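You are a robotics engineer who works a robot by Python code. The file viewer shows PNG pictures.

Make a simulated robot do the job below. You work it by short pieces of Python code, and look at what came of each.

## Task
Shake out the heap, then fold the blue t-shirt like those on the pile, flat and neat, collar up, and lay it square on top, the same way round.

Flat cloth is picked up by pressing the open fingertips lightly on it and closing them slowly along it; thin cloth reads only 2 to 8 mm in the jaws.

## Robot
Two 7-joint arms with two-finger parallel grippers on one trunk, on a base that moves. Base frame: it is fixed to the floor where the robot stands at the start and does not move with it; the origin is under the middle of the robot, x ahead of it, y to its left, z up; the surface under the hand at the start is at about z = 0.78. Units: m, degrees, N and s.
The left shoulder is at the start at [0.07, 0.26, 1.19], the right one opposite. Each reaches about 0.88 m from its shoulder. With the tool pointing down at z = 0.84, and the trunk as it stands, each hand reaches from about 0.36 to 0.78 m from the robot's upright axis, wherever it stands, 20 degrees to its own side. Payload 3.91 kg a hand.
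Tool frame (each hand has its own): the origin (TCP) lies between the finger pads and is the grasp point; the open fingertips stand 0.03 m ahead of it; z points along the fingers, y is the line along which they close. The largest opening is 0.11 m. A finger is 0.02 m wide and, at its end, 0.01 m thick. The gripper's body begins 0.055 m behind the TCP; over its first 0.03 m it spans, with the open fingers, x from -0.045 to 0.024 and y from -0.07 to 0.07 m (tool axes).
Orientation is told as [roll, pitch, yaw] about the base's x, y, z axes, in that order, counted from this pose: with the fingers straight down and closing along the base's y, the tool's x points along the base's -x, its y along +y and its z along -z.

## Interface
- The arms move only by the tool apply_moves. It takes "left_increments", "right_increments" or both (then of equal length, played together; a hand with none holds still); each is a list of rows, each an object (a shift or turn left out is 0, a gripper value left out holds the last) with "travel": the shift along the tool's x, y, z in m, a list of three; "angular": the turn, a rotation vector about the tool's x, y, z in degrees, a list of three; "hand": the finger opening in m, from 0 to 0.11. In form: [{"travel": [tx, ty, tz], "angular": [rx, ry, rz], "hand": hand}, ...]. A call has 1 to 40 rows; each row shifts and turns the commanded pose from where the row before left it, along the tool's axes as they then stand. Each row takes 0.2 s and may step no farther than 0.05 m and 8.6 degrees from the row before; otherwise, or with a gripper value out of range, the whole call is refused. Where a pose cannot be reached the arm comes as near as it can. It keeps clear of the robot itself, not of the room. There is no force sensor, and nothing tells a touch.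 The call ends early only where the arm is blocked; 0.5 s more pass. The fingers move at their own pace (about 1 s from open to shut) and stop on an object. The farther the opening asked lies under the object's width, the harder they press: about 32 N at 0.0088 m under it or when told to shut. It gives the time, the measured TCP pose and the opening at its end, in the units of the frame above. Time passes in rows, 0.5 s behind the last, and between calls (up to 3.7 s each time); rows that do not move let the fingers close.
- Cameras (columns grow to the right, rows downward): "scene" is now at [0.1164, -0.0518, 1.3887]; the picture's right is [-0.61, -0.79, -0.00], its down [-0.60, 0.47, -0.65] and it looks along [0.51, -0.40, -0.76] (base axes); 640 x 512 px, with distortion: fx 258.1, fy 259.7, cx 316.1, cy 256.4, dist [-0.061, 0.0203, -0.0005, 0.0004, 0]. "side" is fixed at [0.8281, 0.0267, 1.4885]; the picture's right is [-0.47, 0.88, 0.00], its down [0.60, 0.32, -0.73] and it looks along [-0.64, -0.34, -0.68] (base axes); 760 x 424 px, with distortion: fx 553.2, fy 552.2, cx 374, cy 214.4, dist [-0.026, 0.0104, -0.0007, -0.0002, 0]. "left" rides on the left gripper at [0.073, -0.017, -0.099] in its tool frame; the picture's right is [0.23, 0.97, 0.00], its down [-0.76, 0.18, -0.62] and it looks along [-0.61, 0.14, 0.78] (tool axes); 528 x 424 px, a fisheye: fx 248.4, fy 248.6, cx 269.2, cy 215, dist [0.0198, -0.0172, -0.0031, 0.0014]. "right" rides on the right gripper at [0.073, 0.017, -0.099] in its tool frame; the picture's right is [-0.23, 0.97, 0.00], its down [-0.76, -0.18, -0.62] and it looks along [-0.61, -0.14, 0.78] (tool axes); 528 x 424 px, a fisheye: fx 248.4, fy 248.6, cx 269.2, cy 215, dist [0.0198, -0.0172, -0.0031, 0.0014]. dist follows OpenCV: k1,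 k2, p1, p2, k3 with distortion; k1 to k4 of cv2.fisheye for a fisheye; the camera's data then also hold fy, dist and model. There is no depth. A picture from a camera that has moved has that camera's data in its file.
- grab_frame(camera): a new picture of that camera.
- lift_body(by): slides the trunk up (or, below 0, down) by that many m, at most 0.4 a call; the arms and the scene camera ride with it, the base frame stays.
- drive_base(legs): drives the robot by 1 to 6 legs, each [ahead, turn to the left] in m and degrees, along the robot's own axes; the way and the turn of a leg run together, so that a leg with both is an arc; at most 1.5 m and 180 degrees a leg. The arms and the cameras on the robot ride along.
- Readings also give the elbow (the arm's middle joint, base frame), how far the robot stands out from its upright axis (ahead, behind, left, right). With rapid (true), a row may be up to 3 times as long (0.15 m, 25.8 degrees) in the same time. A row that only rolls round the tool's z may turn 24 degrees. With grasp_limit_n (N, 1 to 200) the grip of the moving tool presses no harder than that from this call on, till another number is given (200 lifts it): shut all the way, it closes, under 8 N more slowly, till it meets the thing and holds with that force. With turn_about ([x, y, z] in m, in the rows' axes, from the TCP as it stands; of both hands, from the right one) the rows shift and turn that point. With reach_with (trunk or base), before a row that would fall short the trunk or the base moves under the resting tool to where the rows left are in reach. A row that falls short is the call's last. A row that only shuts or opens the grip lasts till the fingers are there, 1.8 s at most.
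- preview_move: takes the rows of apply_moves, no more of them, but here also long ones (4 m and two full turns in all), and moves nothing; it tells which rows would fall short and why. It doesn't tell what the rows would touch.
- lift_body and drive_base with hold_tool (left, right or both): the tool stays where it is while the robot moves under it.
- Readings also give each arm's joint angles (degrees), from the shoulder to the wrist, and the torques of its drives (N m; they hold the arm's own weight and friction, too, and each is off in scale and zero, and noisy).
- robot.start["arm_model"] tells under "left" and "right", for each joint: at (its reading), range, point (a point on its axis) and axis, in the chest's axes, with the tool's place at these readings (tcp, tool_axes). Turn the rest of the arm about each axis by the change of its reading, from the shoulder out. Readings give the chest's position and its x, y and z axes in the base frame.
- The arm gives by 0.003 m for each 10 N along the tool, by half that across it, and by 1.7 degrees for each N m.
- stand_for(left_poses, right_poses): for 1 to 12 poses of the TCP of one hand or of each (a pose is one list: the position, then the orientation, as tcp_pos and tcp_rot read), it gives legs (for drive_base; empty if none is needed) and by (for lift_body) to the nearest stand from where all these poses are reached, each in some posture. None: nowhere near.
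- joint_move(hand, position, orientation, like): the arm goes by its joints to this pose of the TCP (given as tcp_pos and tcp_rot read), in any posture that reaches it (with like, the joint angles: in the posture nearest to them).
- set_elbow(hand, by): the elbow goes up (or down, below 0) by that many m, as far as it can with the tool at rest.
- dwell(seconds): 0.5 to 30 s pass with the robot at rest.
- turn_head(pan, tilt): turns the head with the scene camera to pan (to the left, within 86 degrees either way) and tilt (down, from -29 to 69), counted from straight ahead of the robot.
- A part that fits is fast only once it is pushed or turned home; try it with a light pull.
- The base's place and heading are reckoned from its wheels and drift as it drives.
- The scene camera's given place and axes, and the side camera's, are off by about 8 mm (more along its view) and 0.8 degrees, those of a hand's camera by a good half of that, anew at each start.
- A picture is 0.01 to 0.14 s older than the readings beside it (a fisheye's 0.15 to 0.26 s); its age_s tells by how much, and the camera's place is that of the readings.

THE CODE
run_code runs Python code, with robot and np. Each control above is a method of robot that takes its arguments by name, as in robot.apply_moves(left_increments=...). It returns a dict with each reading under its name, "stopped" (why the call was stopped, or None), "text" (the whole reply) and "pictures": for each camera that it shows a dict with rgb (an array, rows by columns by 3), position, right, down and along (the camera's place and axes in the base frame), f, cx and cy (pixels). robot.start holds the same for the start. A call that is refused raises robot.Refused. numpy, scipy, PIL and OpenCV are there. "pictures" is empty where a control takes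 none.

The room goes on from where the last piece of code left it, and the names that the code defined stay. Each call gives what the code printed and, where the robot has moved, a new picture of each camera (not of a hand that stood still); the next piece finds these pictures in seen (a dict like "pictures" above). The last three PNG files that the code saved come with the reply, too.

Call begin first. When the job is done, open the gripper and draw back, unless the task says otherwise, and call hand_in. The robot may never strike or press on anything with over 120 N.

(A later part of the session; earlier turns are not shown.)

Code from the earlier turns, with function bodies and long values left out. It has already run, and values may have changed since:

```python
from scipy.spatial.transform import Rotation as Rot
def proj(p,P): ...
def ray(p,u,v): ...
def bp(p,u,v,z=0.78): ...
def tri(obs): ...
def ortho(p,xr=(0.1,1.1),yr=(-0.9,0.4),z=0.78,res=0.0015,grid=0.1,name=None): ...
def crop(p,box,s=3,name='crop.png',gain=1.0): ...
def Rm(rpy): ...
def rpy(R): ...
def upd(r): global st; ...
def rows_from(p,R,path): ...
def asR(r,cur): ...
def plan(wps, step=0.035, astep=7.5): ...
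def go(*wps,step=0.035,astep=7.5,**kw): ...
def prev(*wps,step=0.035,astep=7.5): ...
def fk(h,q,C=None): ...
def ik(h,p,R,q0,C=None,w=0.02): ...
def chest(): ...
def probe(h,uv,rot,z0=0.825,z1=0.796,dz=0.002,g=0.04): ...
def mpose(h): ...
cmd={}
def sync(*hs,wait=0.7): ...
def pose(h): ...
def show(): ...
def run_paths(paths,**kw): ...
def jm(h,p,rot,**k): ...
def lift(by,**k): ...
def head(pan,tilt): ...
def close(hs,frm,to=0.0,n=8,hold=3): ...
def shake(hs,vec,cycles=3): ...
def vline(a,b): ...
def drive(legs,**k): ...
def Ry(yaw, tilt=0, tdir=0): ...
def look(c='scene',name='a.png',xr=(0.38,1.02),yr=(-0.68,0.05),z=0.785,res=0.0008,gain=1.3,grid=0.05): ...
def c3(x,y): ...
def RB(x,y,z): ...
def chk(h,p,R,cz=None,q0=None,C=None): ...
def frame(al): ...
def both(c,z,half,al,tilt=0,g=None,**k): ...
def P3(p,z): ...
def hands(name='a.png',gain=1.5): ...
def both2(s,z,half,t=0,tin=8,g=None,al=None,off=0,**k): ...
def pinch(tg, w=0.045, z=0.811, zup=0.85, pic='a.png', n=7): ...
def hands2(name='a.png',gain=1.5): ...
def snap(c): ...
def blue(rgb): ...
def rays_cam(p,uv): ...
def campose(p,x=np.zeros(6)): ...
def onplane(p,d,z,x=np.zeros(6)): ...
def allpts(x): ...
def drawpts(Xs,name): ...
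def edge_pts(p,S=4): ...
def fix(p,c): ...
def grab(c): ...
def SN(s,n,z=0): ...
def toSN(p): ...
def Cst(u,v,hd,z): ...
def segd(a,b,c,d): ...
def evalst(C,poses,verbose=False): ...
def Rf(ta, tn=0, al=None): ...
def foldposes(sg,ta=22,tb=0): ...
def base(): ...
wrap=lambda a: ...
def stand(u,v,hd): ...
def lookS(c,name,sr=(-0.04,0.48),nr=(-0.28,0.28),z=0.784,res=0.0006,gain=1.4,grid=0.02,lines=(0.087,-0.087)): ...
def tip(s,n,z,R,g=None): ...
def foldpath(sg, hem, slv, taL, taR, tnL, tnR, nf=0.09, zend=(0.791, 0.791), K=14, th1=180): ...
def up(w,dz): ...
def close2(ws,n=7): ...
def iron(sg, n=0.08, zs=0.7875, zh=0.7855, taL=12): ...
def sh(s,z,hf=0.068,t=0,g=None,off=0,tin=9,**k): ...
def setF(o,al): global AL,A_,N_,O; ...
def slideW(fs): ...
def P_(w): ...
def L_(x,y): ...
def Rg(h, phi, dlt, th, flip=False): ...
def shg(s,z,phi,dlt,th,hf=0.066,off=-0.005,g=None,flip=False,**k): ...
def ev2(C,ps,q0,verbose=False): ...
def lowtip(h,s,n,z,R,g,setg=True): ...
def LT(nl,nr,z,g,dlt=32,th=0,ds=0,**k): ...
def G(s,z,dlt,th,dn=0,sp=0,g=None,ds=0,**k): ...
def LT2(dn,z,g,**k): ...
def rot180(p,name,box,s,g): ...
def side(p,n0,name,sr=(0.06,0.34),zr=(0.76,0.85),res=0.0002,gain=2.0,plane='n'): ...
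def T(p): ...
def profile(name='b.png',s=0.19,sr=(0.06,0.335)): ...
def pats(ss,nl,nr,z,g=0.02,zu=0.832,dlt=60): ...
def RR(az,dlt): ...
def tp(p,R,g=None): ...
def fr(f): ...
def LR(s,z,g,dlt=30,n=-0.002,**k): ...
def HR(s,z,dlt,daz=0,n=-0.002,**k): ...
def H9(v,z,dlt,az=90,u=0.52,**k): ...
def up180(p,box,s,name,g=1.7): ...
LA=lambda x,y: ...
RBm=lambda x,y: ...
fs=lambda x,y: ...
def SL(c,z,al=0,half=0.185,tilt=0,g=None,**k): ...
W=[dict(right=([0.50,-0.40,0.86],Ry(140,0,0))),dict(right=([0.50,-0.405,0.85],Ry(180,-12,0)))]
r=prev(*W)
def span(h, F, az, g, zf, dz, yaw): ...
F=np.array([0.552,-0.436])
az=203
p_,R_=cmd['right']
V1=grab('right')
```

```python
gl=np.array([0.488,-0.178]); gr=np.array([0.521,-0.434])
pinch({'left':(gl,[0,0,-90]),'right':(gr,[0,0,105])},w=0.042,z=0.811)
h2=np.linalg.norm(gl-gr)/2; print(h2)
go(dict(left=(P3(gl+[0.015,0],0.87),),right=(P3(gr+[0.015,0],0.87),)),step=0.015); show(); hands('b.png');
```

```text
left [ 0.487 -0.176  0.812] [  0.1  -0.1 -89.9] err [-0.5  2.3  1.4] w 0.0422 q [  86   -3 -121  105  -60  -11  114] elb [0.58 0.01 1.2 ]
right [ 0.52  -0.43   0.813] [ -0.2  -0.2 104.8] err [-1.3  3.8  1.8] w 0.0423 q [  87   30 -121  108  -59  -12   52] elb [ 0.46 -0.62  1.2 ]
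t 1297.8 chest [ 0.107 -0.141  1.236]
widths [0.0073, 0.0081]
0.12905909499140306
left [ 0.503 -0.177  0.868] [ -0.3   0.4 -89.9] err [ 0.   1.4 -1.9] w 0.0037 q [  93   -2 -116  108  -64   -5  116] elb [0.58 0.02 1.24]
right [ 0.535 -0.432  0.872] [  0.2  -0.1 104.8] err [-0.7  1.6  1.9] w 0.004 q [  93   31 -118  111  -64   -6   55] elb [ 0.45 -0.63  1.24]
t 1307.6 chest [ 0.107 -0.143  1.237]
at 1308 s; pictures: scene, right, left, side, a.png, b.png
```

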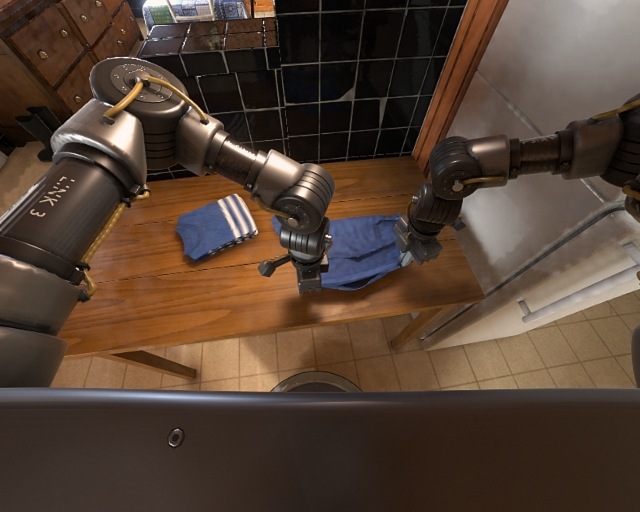

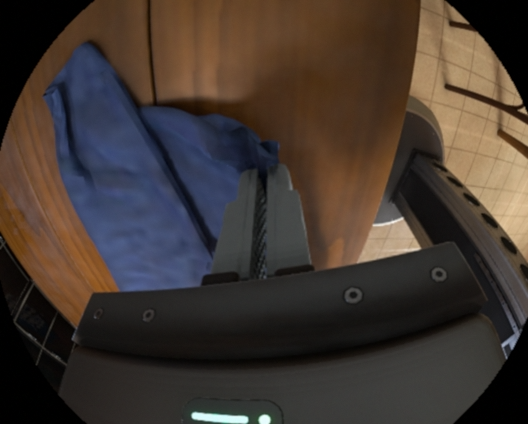

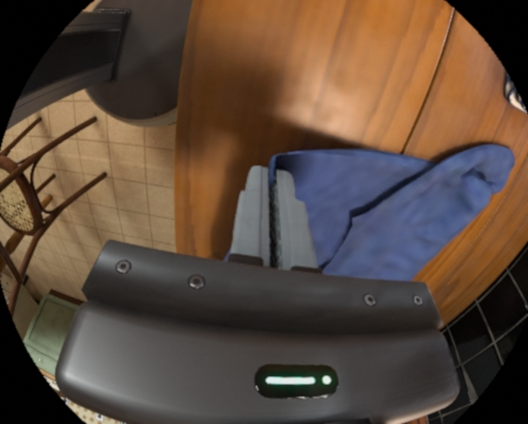

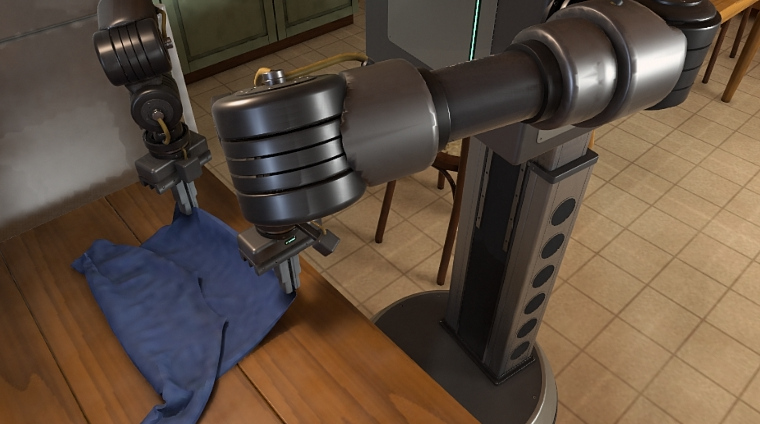

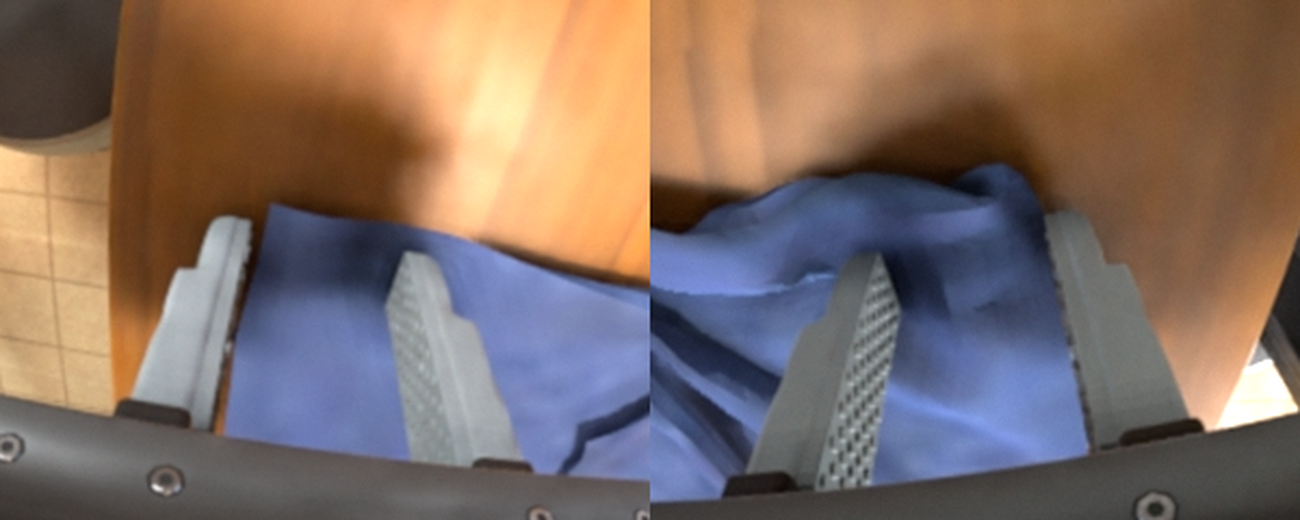

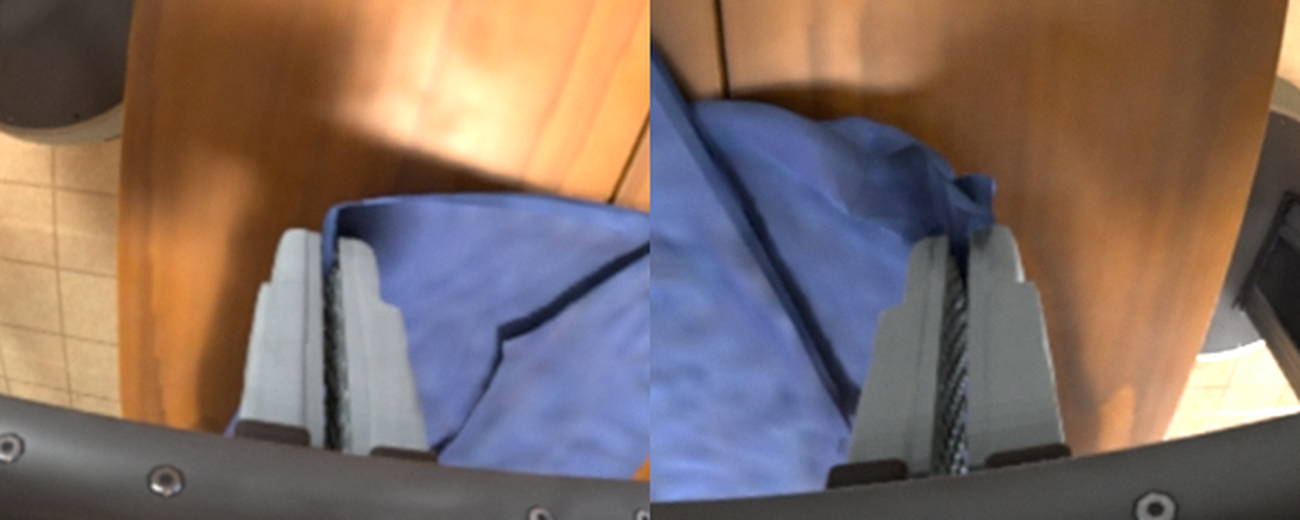

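```python
hh=h2+0.002
go(both([0.57,-0.305],1.02,hh,4),both([0.59,-0.305],1.13,hh,0),step=0.02)
lift(0.11)
go(both([0.54,-0.30],1.28,hh,0),both([0.53,-0.29],1.335,hh,0),step=0.015)
head(0,48); upd(robot.dwell(seconds=1)); show()
shake(['left','right'],[0,0,-0.09],3); upd(robot.dwell(seconds=2)); sync()
crop(grab('scene'),(220,180,460,420),4,'a.png',1.4); hands2('b.png');
```

```text
left [ 0.529 -0.157  1.333] [  0.   -0.1 -89.7] err [-1.   1.6 -2.4] w 0.0037 q [ 138    8 -103  106  -70   44  109] elb [0.47 0.09 1.62]
right [ 0.532 -0.42   1.337] [ 0.1  0.  90. ] err [1.8 1.2 1.7] w 0.0037 q [ 144   26 -121  110  -71   44   70] elb [ 0.33 -0.58  1.61]
t 1320.5 chest [ 0.108 -0.142  1.338]
  off left [ 0.004 -0.003  0.002] 0.4
  off right [ 0.008  0.006 -0.005] 0.7
at 1327 s; pictures: scene, right, left, side, a.png, b.png
```

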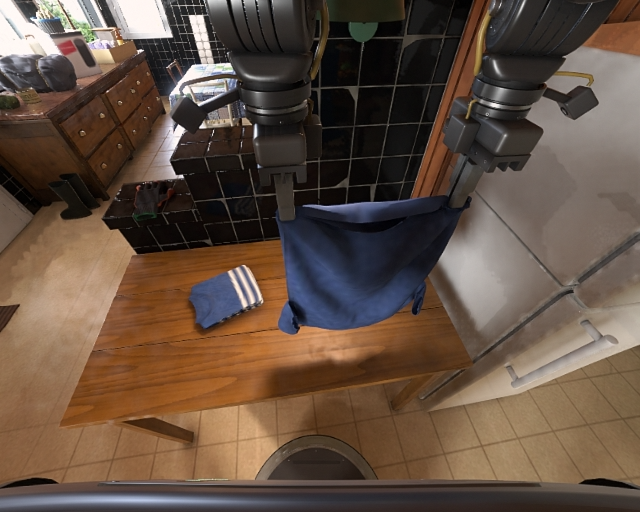

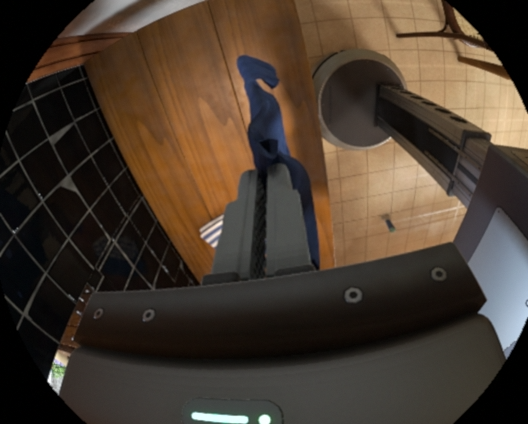

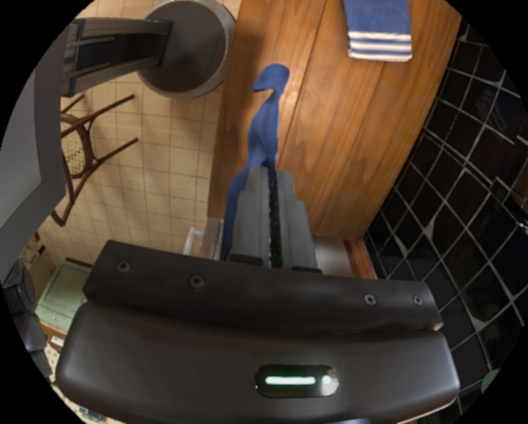

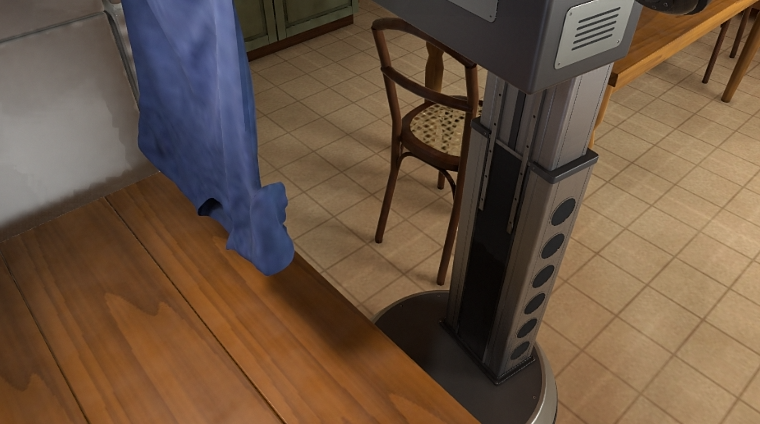

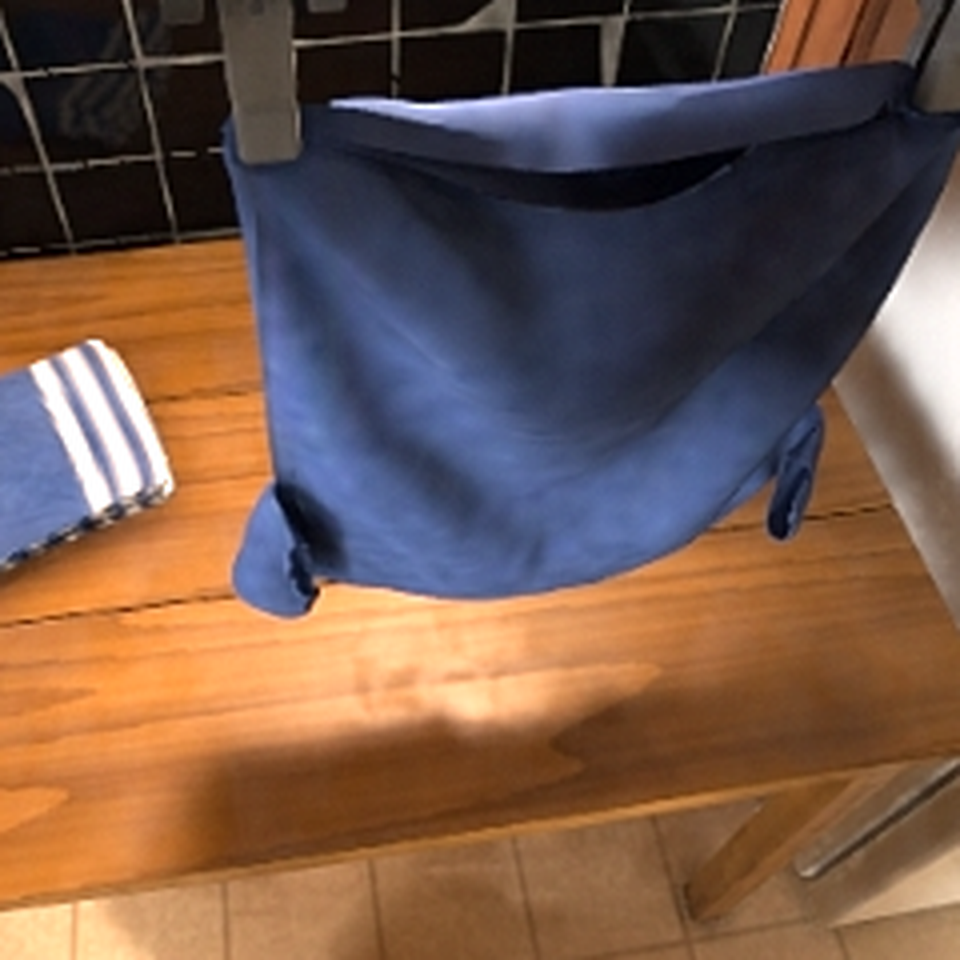

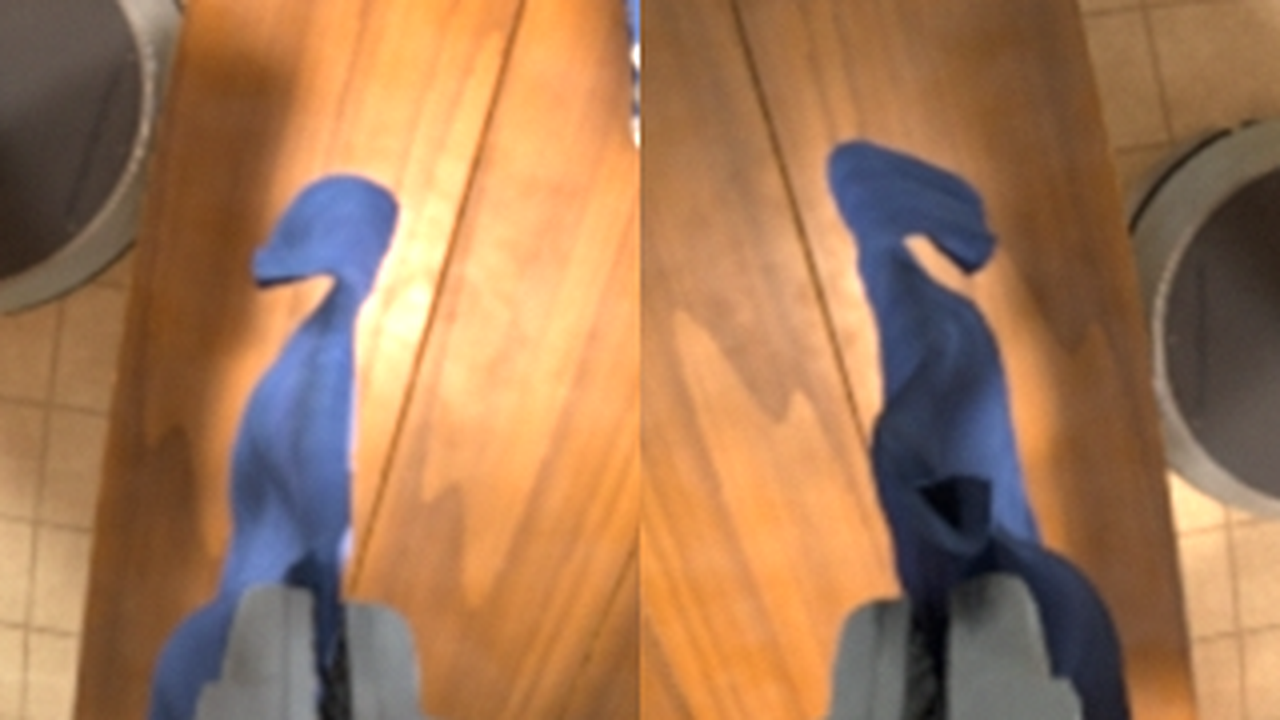

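```python
hh=h2+0.0035
go(both([0.49,-0.33],1.25,hh,0),step=0.014)
drive([[-0.10,0]]); show()
W=[both([0.37,-0.325],1.23,hh,0)]
r=prev(*W,both([0.37,-0.325],1.10,hh,0),both([0.46,-0.325],1.10,hh,0),step=0.014)
if 'short' not in r['text']:
    go(*W,step=0.012); upd(robot.dwell(seconds=1))
    go(both([0.37,-0.325],1.10,hh,0),both([0.46,-0.325],1.10,hh,0),step=0.012)
    crop(grab('side'),(60,100,400,394),2.6,'a.png',1.6)
    go(both([0.55,-0.32],1.06,hh,3),step=0.012); show()
    crop(grab('side'),(60,100,400,394),2.6,'b.png',1.6)
```

```text
off left [ 0.002  0.003 -0.004] 0.5
  off right [ 0.    -0.007  0.001] 0.4
left [ 0.393 -0.181  1.246] [ -0.3   0.1 -90.2] err [0. 0. 0.] w 0.0037 q [ 129    2 -101  113  -64   32  123] elb [0.41 0.06 1.57]
right [ 0.39  -0.455  1.254] [-0.3  0.  90.2] err [0. 0. 0.] w 0.0037 q [ 140   38 -124  126  -67   31   75] elb [ 0.23 -0.63  1.57]
t 1332.8 chest [ 0.008 -0.128  1.337]
every row is in reach
left [ 0.541 -0.19   1.062] [  0.4   0.1 -87.3] err [-2.  -2.1  1.9] w 0.0037 q [ 107   -4 -122   84  -58   20  100] elb [0.47 0.02 1.43]
right [ 0.556 -0.453  1.06 ] [-0.1 -0.2 92.7] err [-1.2 -0.8 -0.2] w 0.0037 q [ 106   24 -126   86  -62   17   52] elb [ 0.37 -0.57  1.42]
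t 1344.0 chest [ 0.009 -0.128  1.337]
at 1344 s; pictures: scene, right, left, side, a.png, b.png
```

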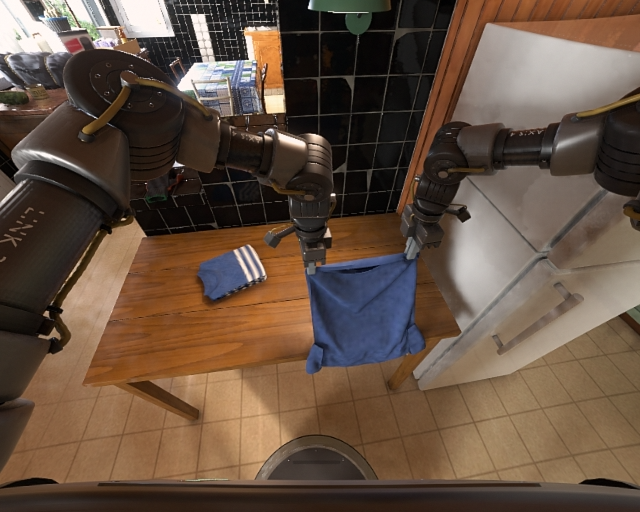

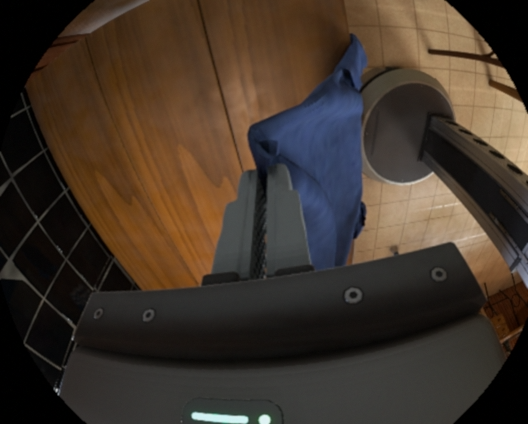

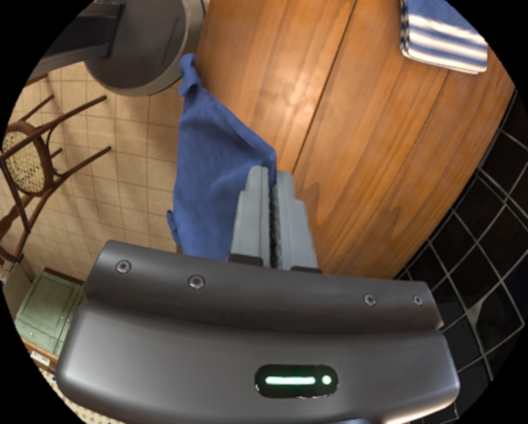

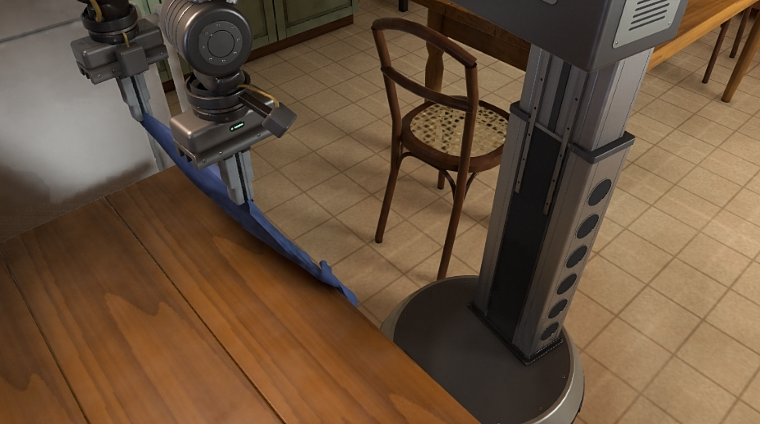

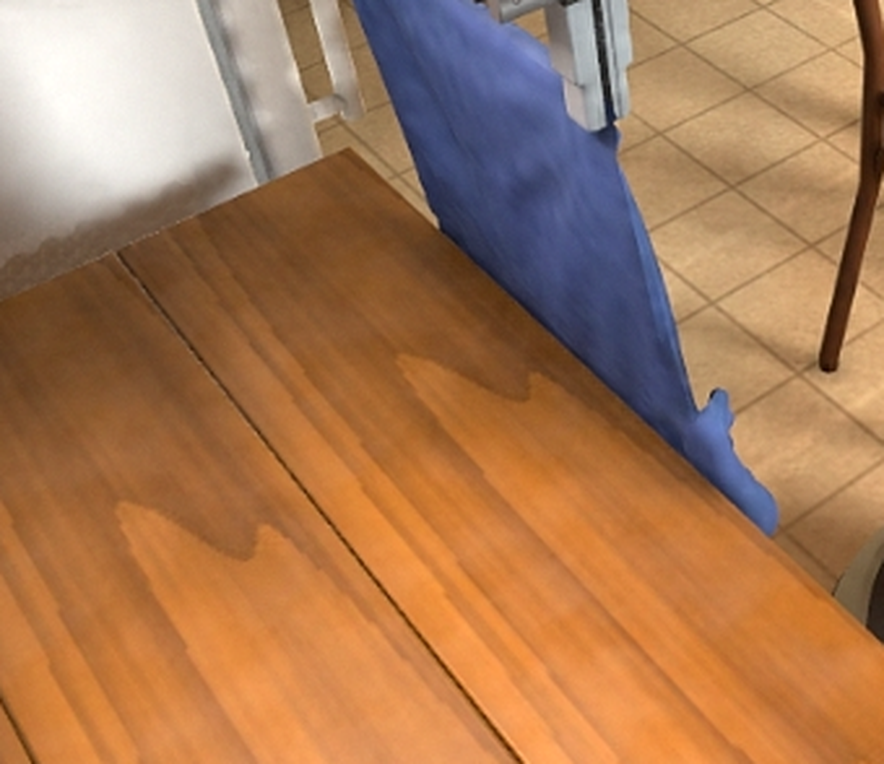

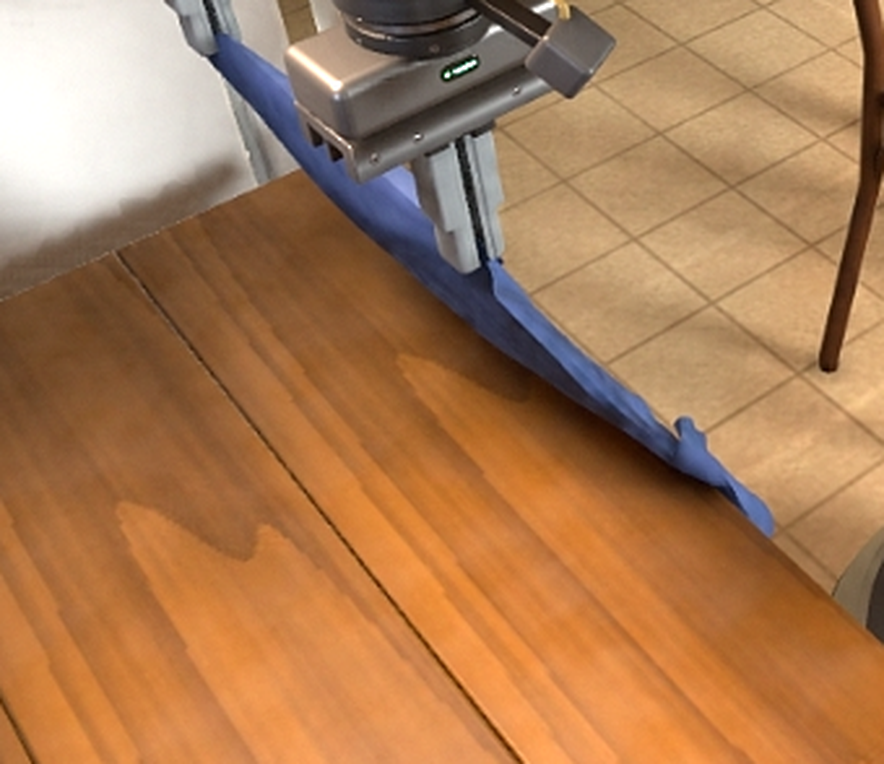

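```python
lift(-0.07,hold_tool='both')
drive([[0.11,0]],hold_tool='both')
go(both([0.66,-0.305],0.97,hh,6),step=0.012)
lift(1.19-chest()[0][2],hold_tool='both')
drive([[0.13,0]],hold_tool='both'); show()
W=[both([0.75,-0.29],0.90,hh,8),both([0.80,-0.283],0.85,hh+0.001,8),both([0.838,-0.277],0.822,hh+0.002,8)]
r=prev(*W,step=0.012)
if 'short' not in r['text']:
    go(*W,step=0.012); show()
    head(-5,55); look('scene','a.png',xr=(0.36,0.92),yr=(-0.62,-0.02),res=0.0007,gain=1.3); hands('b.png');
```

```text
left [ 0.644 -0.171  0.971] [  0.    0.1 -83.8] err [0. 0. 0.] w 0.0037 q [ 114    4 -110  120  -62   12  129] elb [0.69 0.04 1.34]
right [ 0.674 -0.437  0.973] [-0.2  0.  96.4] err [0. 0. 0.] w 0.0037 q [ 114   30 -116  120  -68   11   73] elb [ 0.57 -0.64  1.32]
t 1360.9 chest [ 0.245 -0.161  1.191]
every row is in reach
left [ 0.819 -0.143  0.825] [ -0.    0.3 -82.3] err [0.  0.7 2.5] w 0.0037 q [  96    4 -127   78  -55   12   92] elb [0.72 0.03 1.21]
right [ 0.855 -0.411  0.822] [ 0.   0.1 98. ] err [-2.  -1.1  0.4] w 0.0037 q [  92    6 -128   58  -58   21   41] elb [ 0.65 -0.5   1.19]
t 1366.0 chest [ 0.244 -0.163  1.195]
at 1367 s; pictures: scene, right, left, side, a.png, b.png
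```

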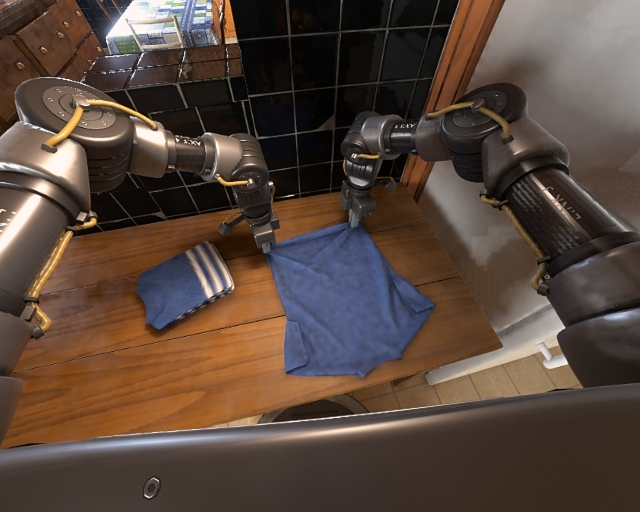

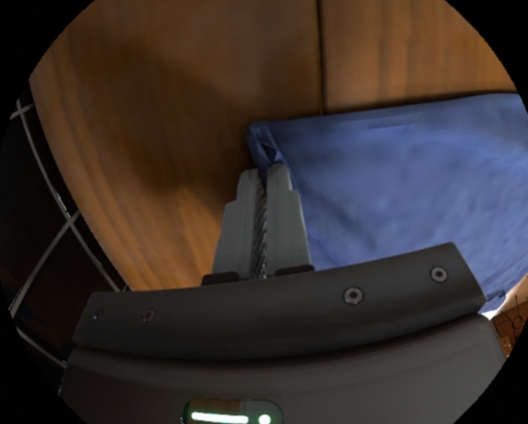

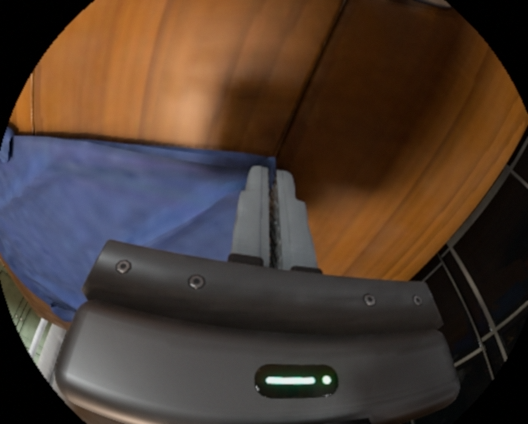

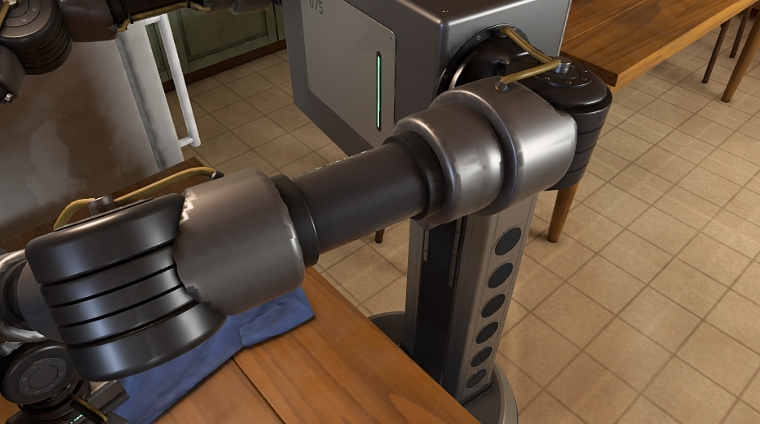

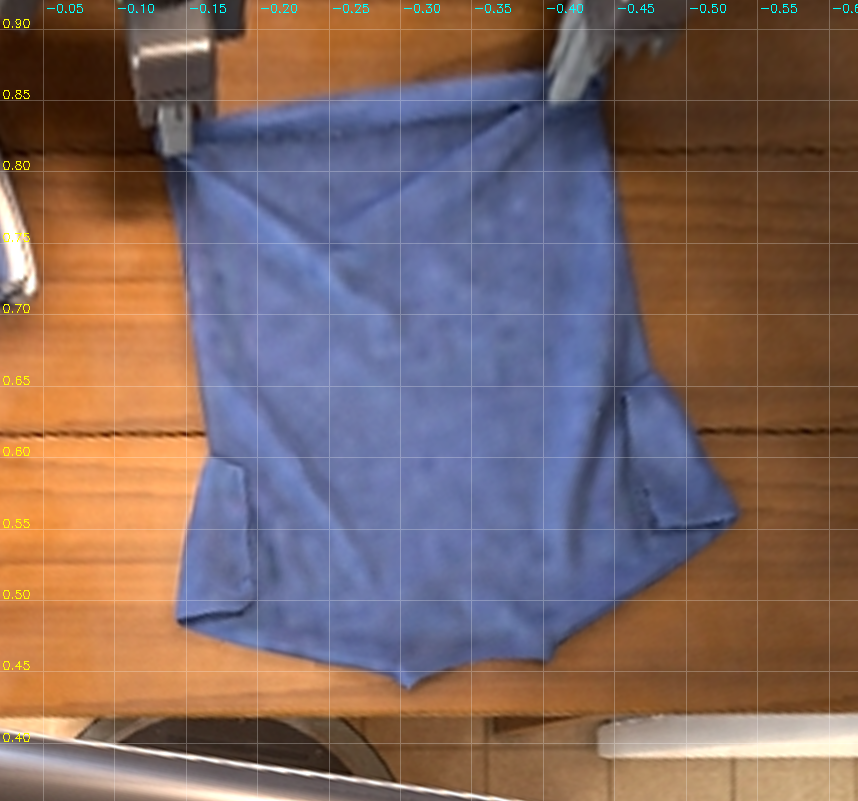

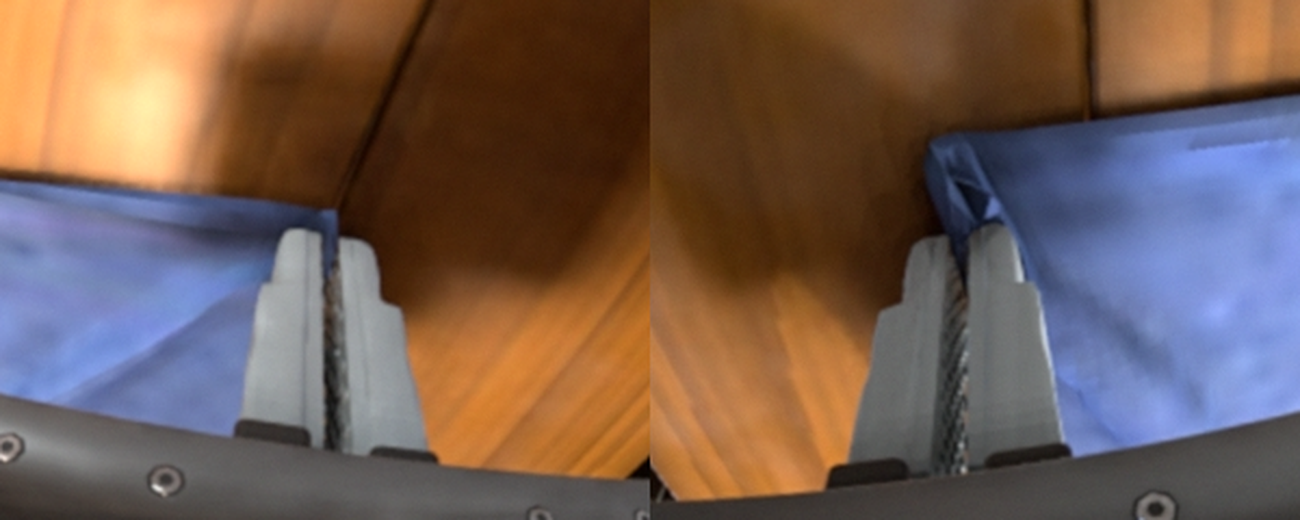

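```python
go(dict(left=(None,None,0.02),right=(None,None,0.02),n=4))
go(both([0.843,-0.276],0.8175,hh+0.002,8,8,0.02),both([0.875,-0.272],0.8175,hh+0.002,8,14,0.02),step=0.01)
go(both([0.86,-0.274],0.87,hh,8,14,0.02),both([0.79,-0.285],0.93,hh,8,0,0.11),step=0.025)
upd(robot.dwell(seconds=0.7)); show()
PL=look('left','a.png',xr=(0.66,0.92),yr=(-0.36,-0.08),res=0.00035,gain=1.5,grid=0.02)
PR=look('right','b.png',xr=(0.66,0.92),yr=(-0.5,-0.22),res=0.00035,gain=1.8,grid=0.02)
```

```text
left [ 0.773 -0.154  0.93 ] [  0.1  -0.2 -82.2] err [ 1.9 -0.5 -0.2] w 0.1099 q [ 105    8 -114   95  -67   13  102] elb [0.72 0.06 1.28]
right [ 0.809 -0.416  0.93 ] [-0.2  0.1 97.9] err [ 0.8 -0.1 -0.3] w 0.1101 q [ 105   16 -120   82  -66   18   50] elb [ 0.63 -0.55  1.27]
t 1372.8 chest [ 0.244 -0.161  1.19 ]
at 1373 s; pictures: scene, right, left, side, a.png, b.png
```

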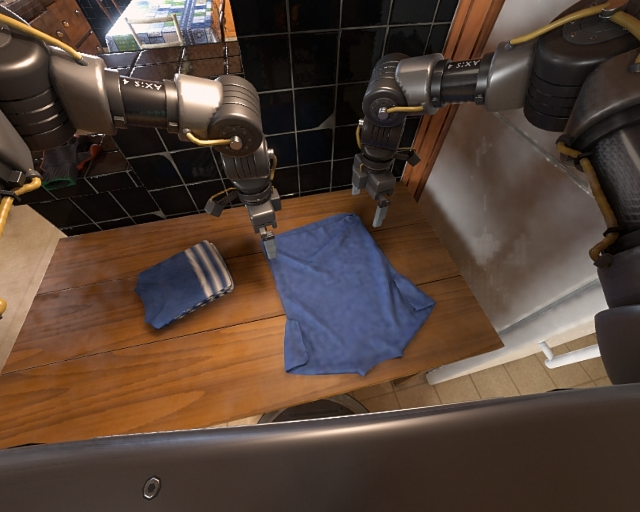

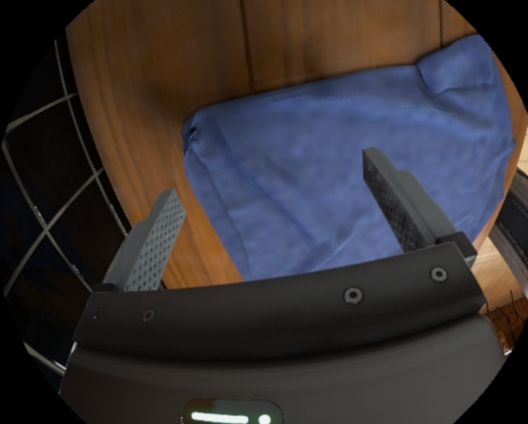

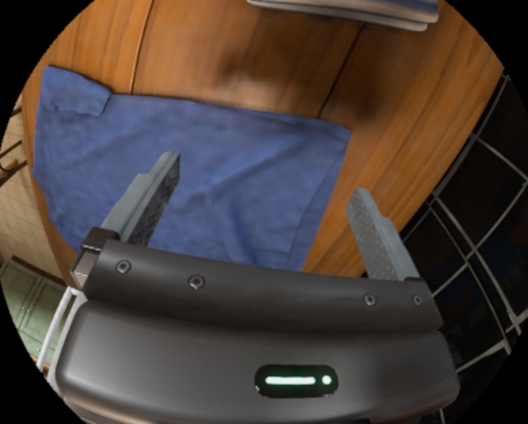

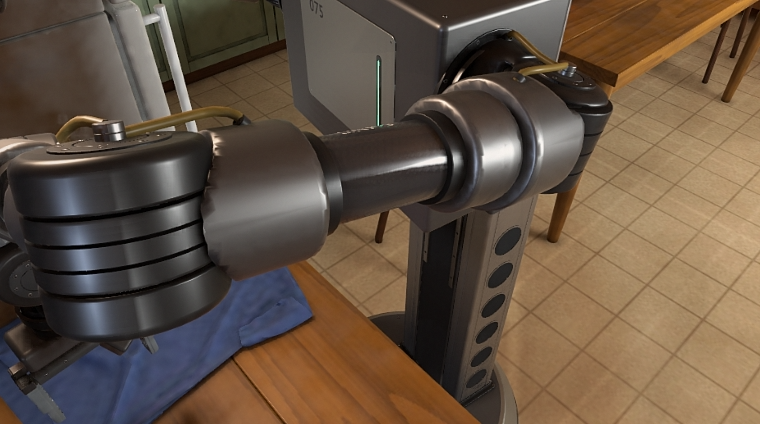

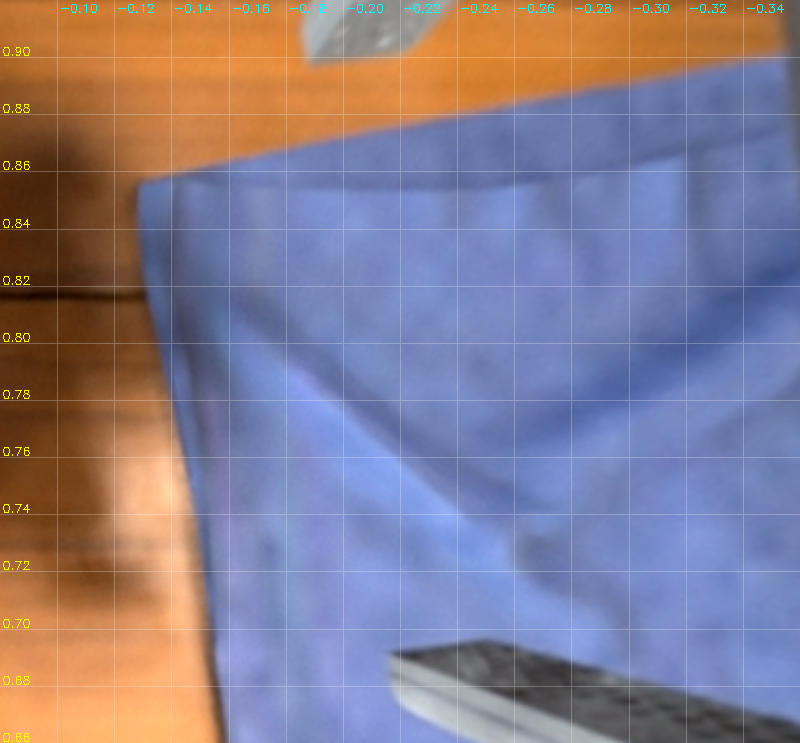

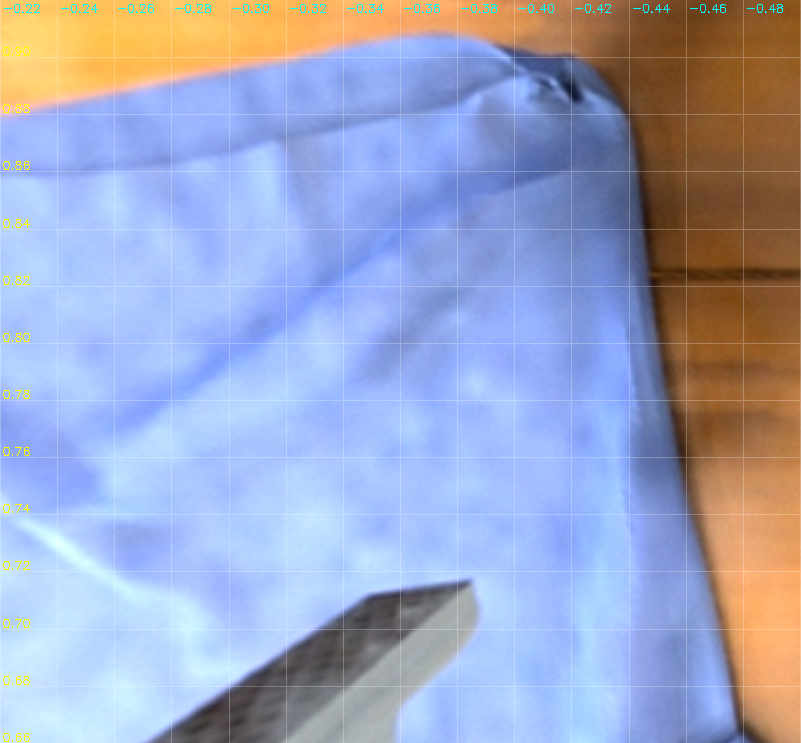

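```python
W=[dict(right=([0.86,-0.40,0.85],Ry(98,8,0),0.11))]
r=prev(*W)
if 'short' not in r['text']:
    go(*W); upd(robot.dwell(seconds=0.7)); V1=grab('right'); crop(V1,(150,60,330,220),5.5,'a.png',2.0)
W=[dict(right=([0.855,-0.41,0.85],Ry(140,8,0),0.11)),dict(right=([0.85,-0.42,0.85],Ry(188,14,8),0.11))]
r=prev(*W)
if 'short' not in r['text']:
    go(*W); upd(robot.dwell(seconds=0.7)); V2=grab('right'); crop(V2,(160,20,360,200),5,'b.png',2.0); show()
    look(V2,'c.png',xr=(0.80,0.93),yr=(-0.47,-0.33),res=0.00018,gain=1.8,grid=0.01)
```

```text
every row is in reach
every row is in reach
left [ 0.773 -0.155  0.93 ] [  0.1  -0.2 -82.2] err [ 1.6 -0.9 -0.1] w 0.1099 q [ 105    8 -115   95  -66   13  102] elb [0.72 0.06 1.28]
right [ 0.849 -0.419  0.85 ] [   0.1   13.9 -171.8] err [-1.1  1.4  0.4] w 0.1101 q [  98   16 -126   81  -48    2  -39] elb [ 0.63 -0.56  1.23]
t 1378.5 chest [ 0.245 -0.162  1.196]
at 1379 s; pictures: scene, right, side, a.png, b.png, c.png
```

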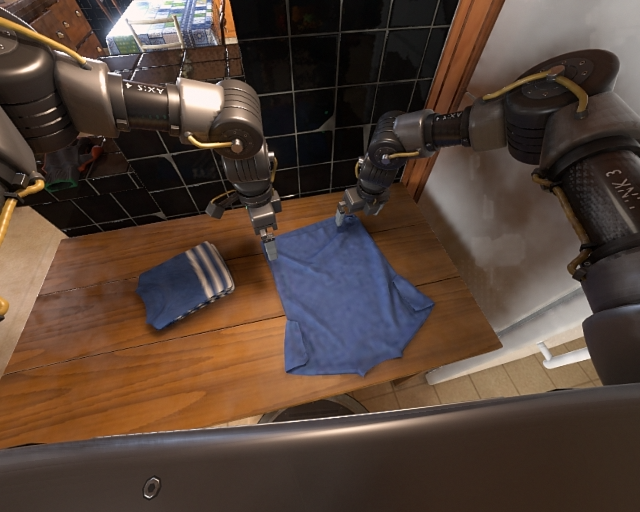

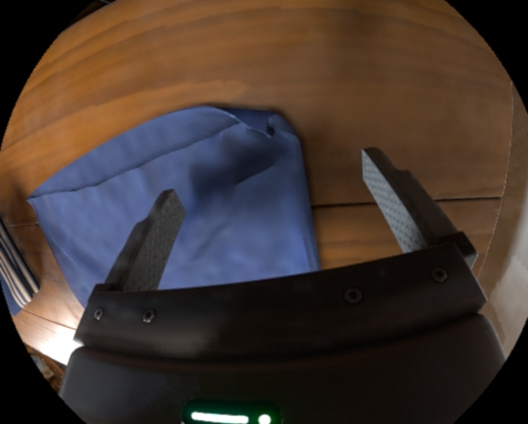

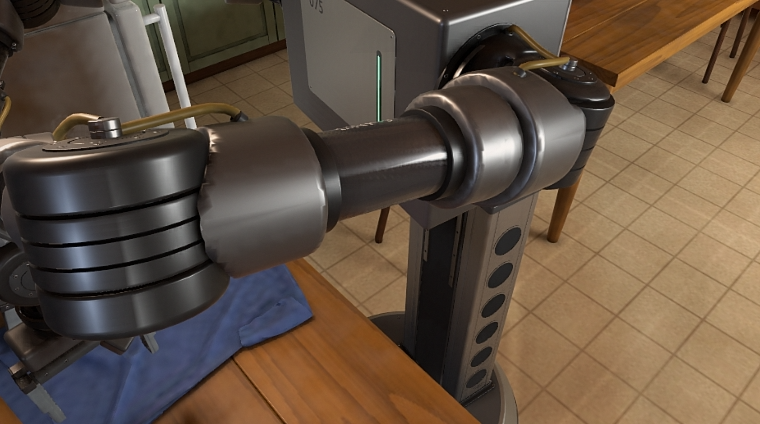

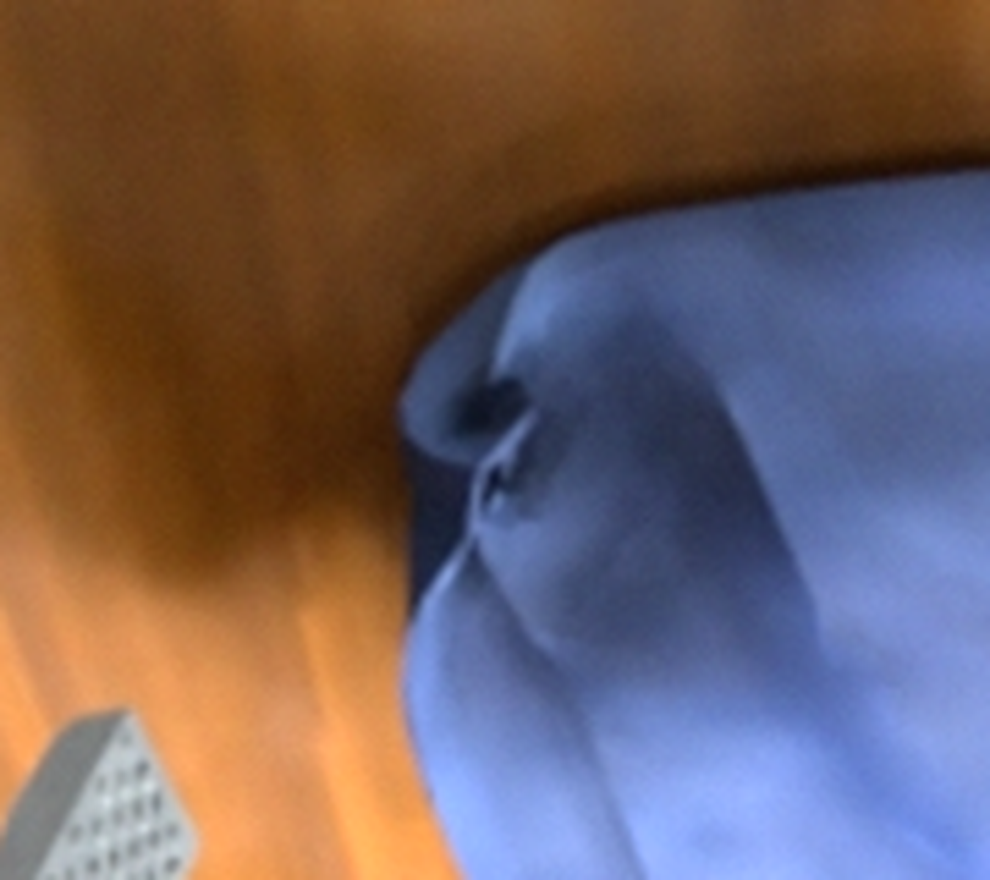

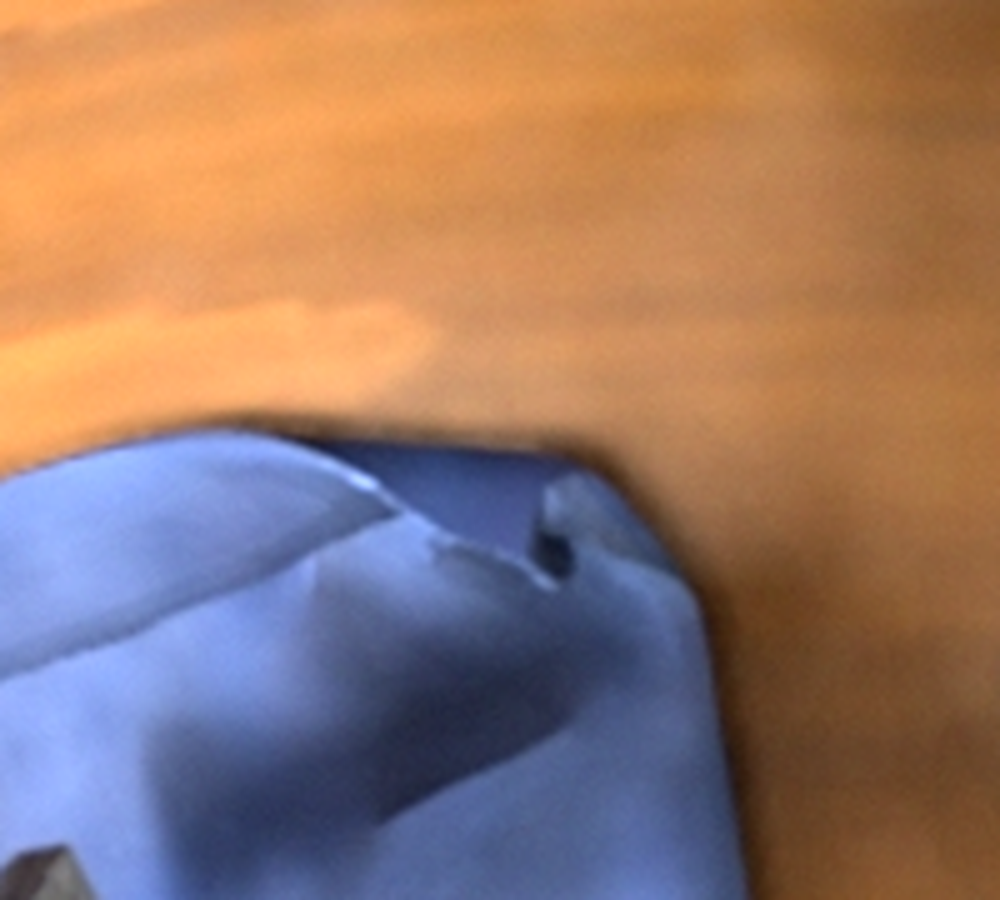

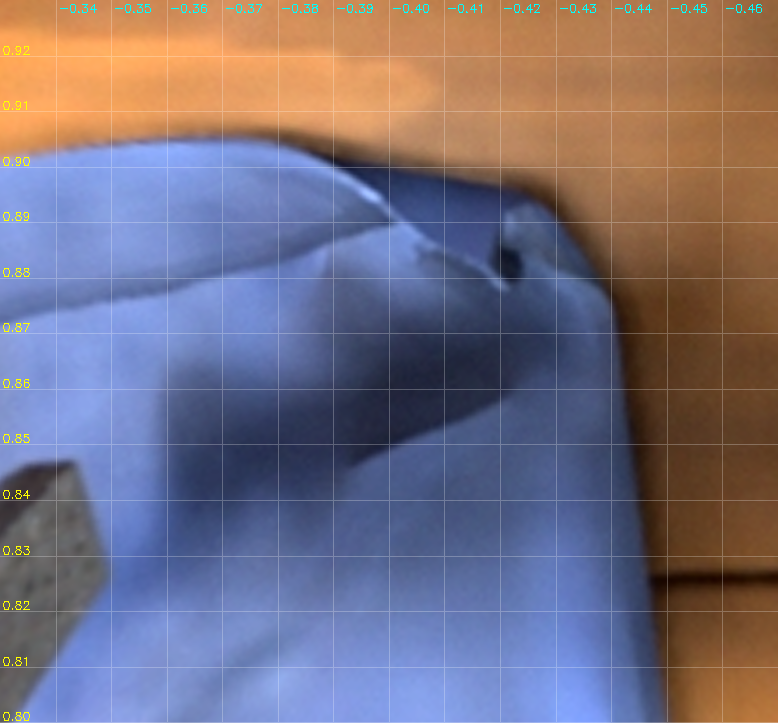

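```python
def spanstroke(h,F,az,yaw,L=0.08,zf=0.7808,dz=0.002,tilt=None,pic=None,zup=0.03):
    p_,R_,_=span(h,F,az,0.0,zf,0.0005,yaw)
    go({h:(p_+[0,0,zup],R_,0.0)},{h:(None,),'n':4})
    go({h:(p_,R_),'step':0.008},{h:(None,),'n':2})
    go(*[{h:span(h,F,az,g,zf,min(dz,0.06*(g+0.01)),yaw)} for g in np.linspace(0,L,13)[1:]],{h:(None,),'n':2}); show()
    if pic: crop(grab(h),(140,40,400,260),4,pic,1.9)
    p_,R_=cmd[h]; go({h:(p_+[0,0,zup],None)},step=0.012)
go(dict(right=([0.83,-0.40,0.86],Ry(130,0,0),0.05)))
r=prev(dict(right=span('right',[0.845,-0.405],-20,0.0,0.81,0.0005,70)),dict(right=span('right',[0.845,-0.405],-20,0.08,0.781,0.002,70)))
if 'short' not in r['text']:
    spanstroke('right',[0.845,-0.405],-20,70,pic='a.png')
    go(dict(right=([0.85,-0.40,0.86],Ry(98,8,0),0.11)))
    upd(robot.dwell(seconds=0.7)); V1=grab('right'); look(V1,'b.png',xr=(0.78,0.94),yr=(-0.48,-0.32),res=0.0002,gain=1.8,grid=0.01)
```

```text
every row is in reach
left [ 0.773 -0.154  0.93 ] [  0.1  -0.2 -82.2] err [ 1.1 -0.8  0.2] w 0.1099 q [ 106    8 -114   95  -67   13  102] elb [0.72 0.06 1.28]
right [ 0.884 -0.419  0.814] [-0.9 -0.1 70.1] err [-3.1  1.3  2.1] w 0.08 q [  85    1 -117   35  -69   18   50] elb [ 0.65 -0.46  1.14]
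t 1387.4 chest [ 0.244 -0.161  1.187]
at 1390 s; pictures: scene, right, side, a.png, b.png
```

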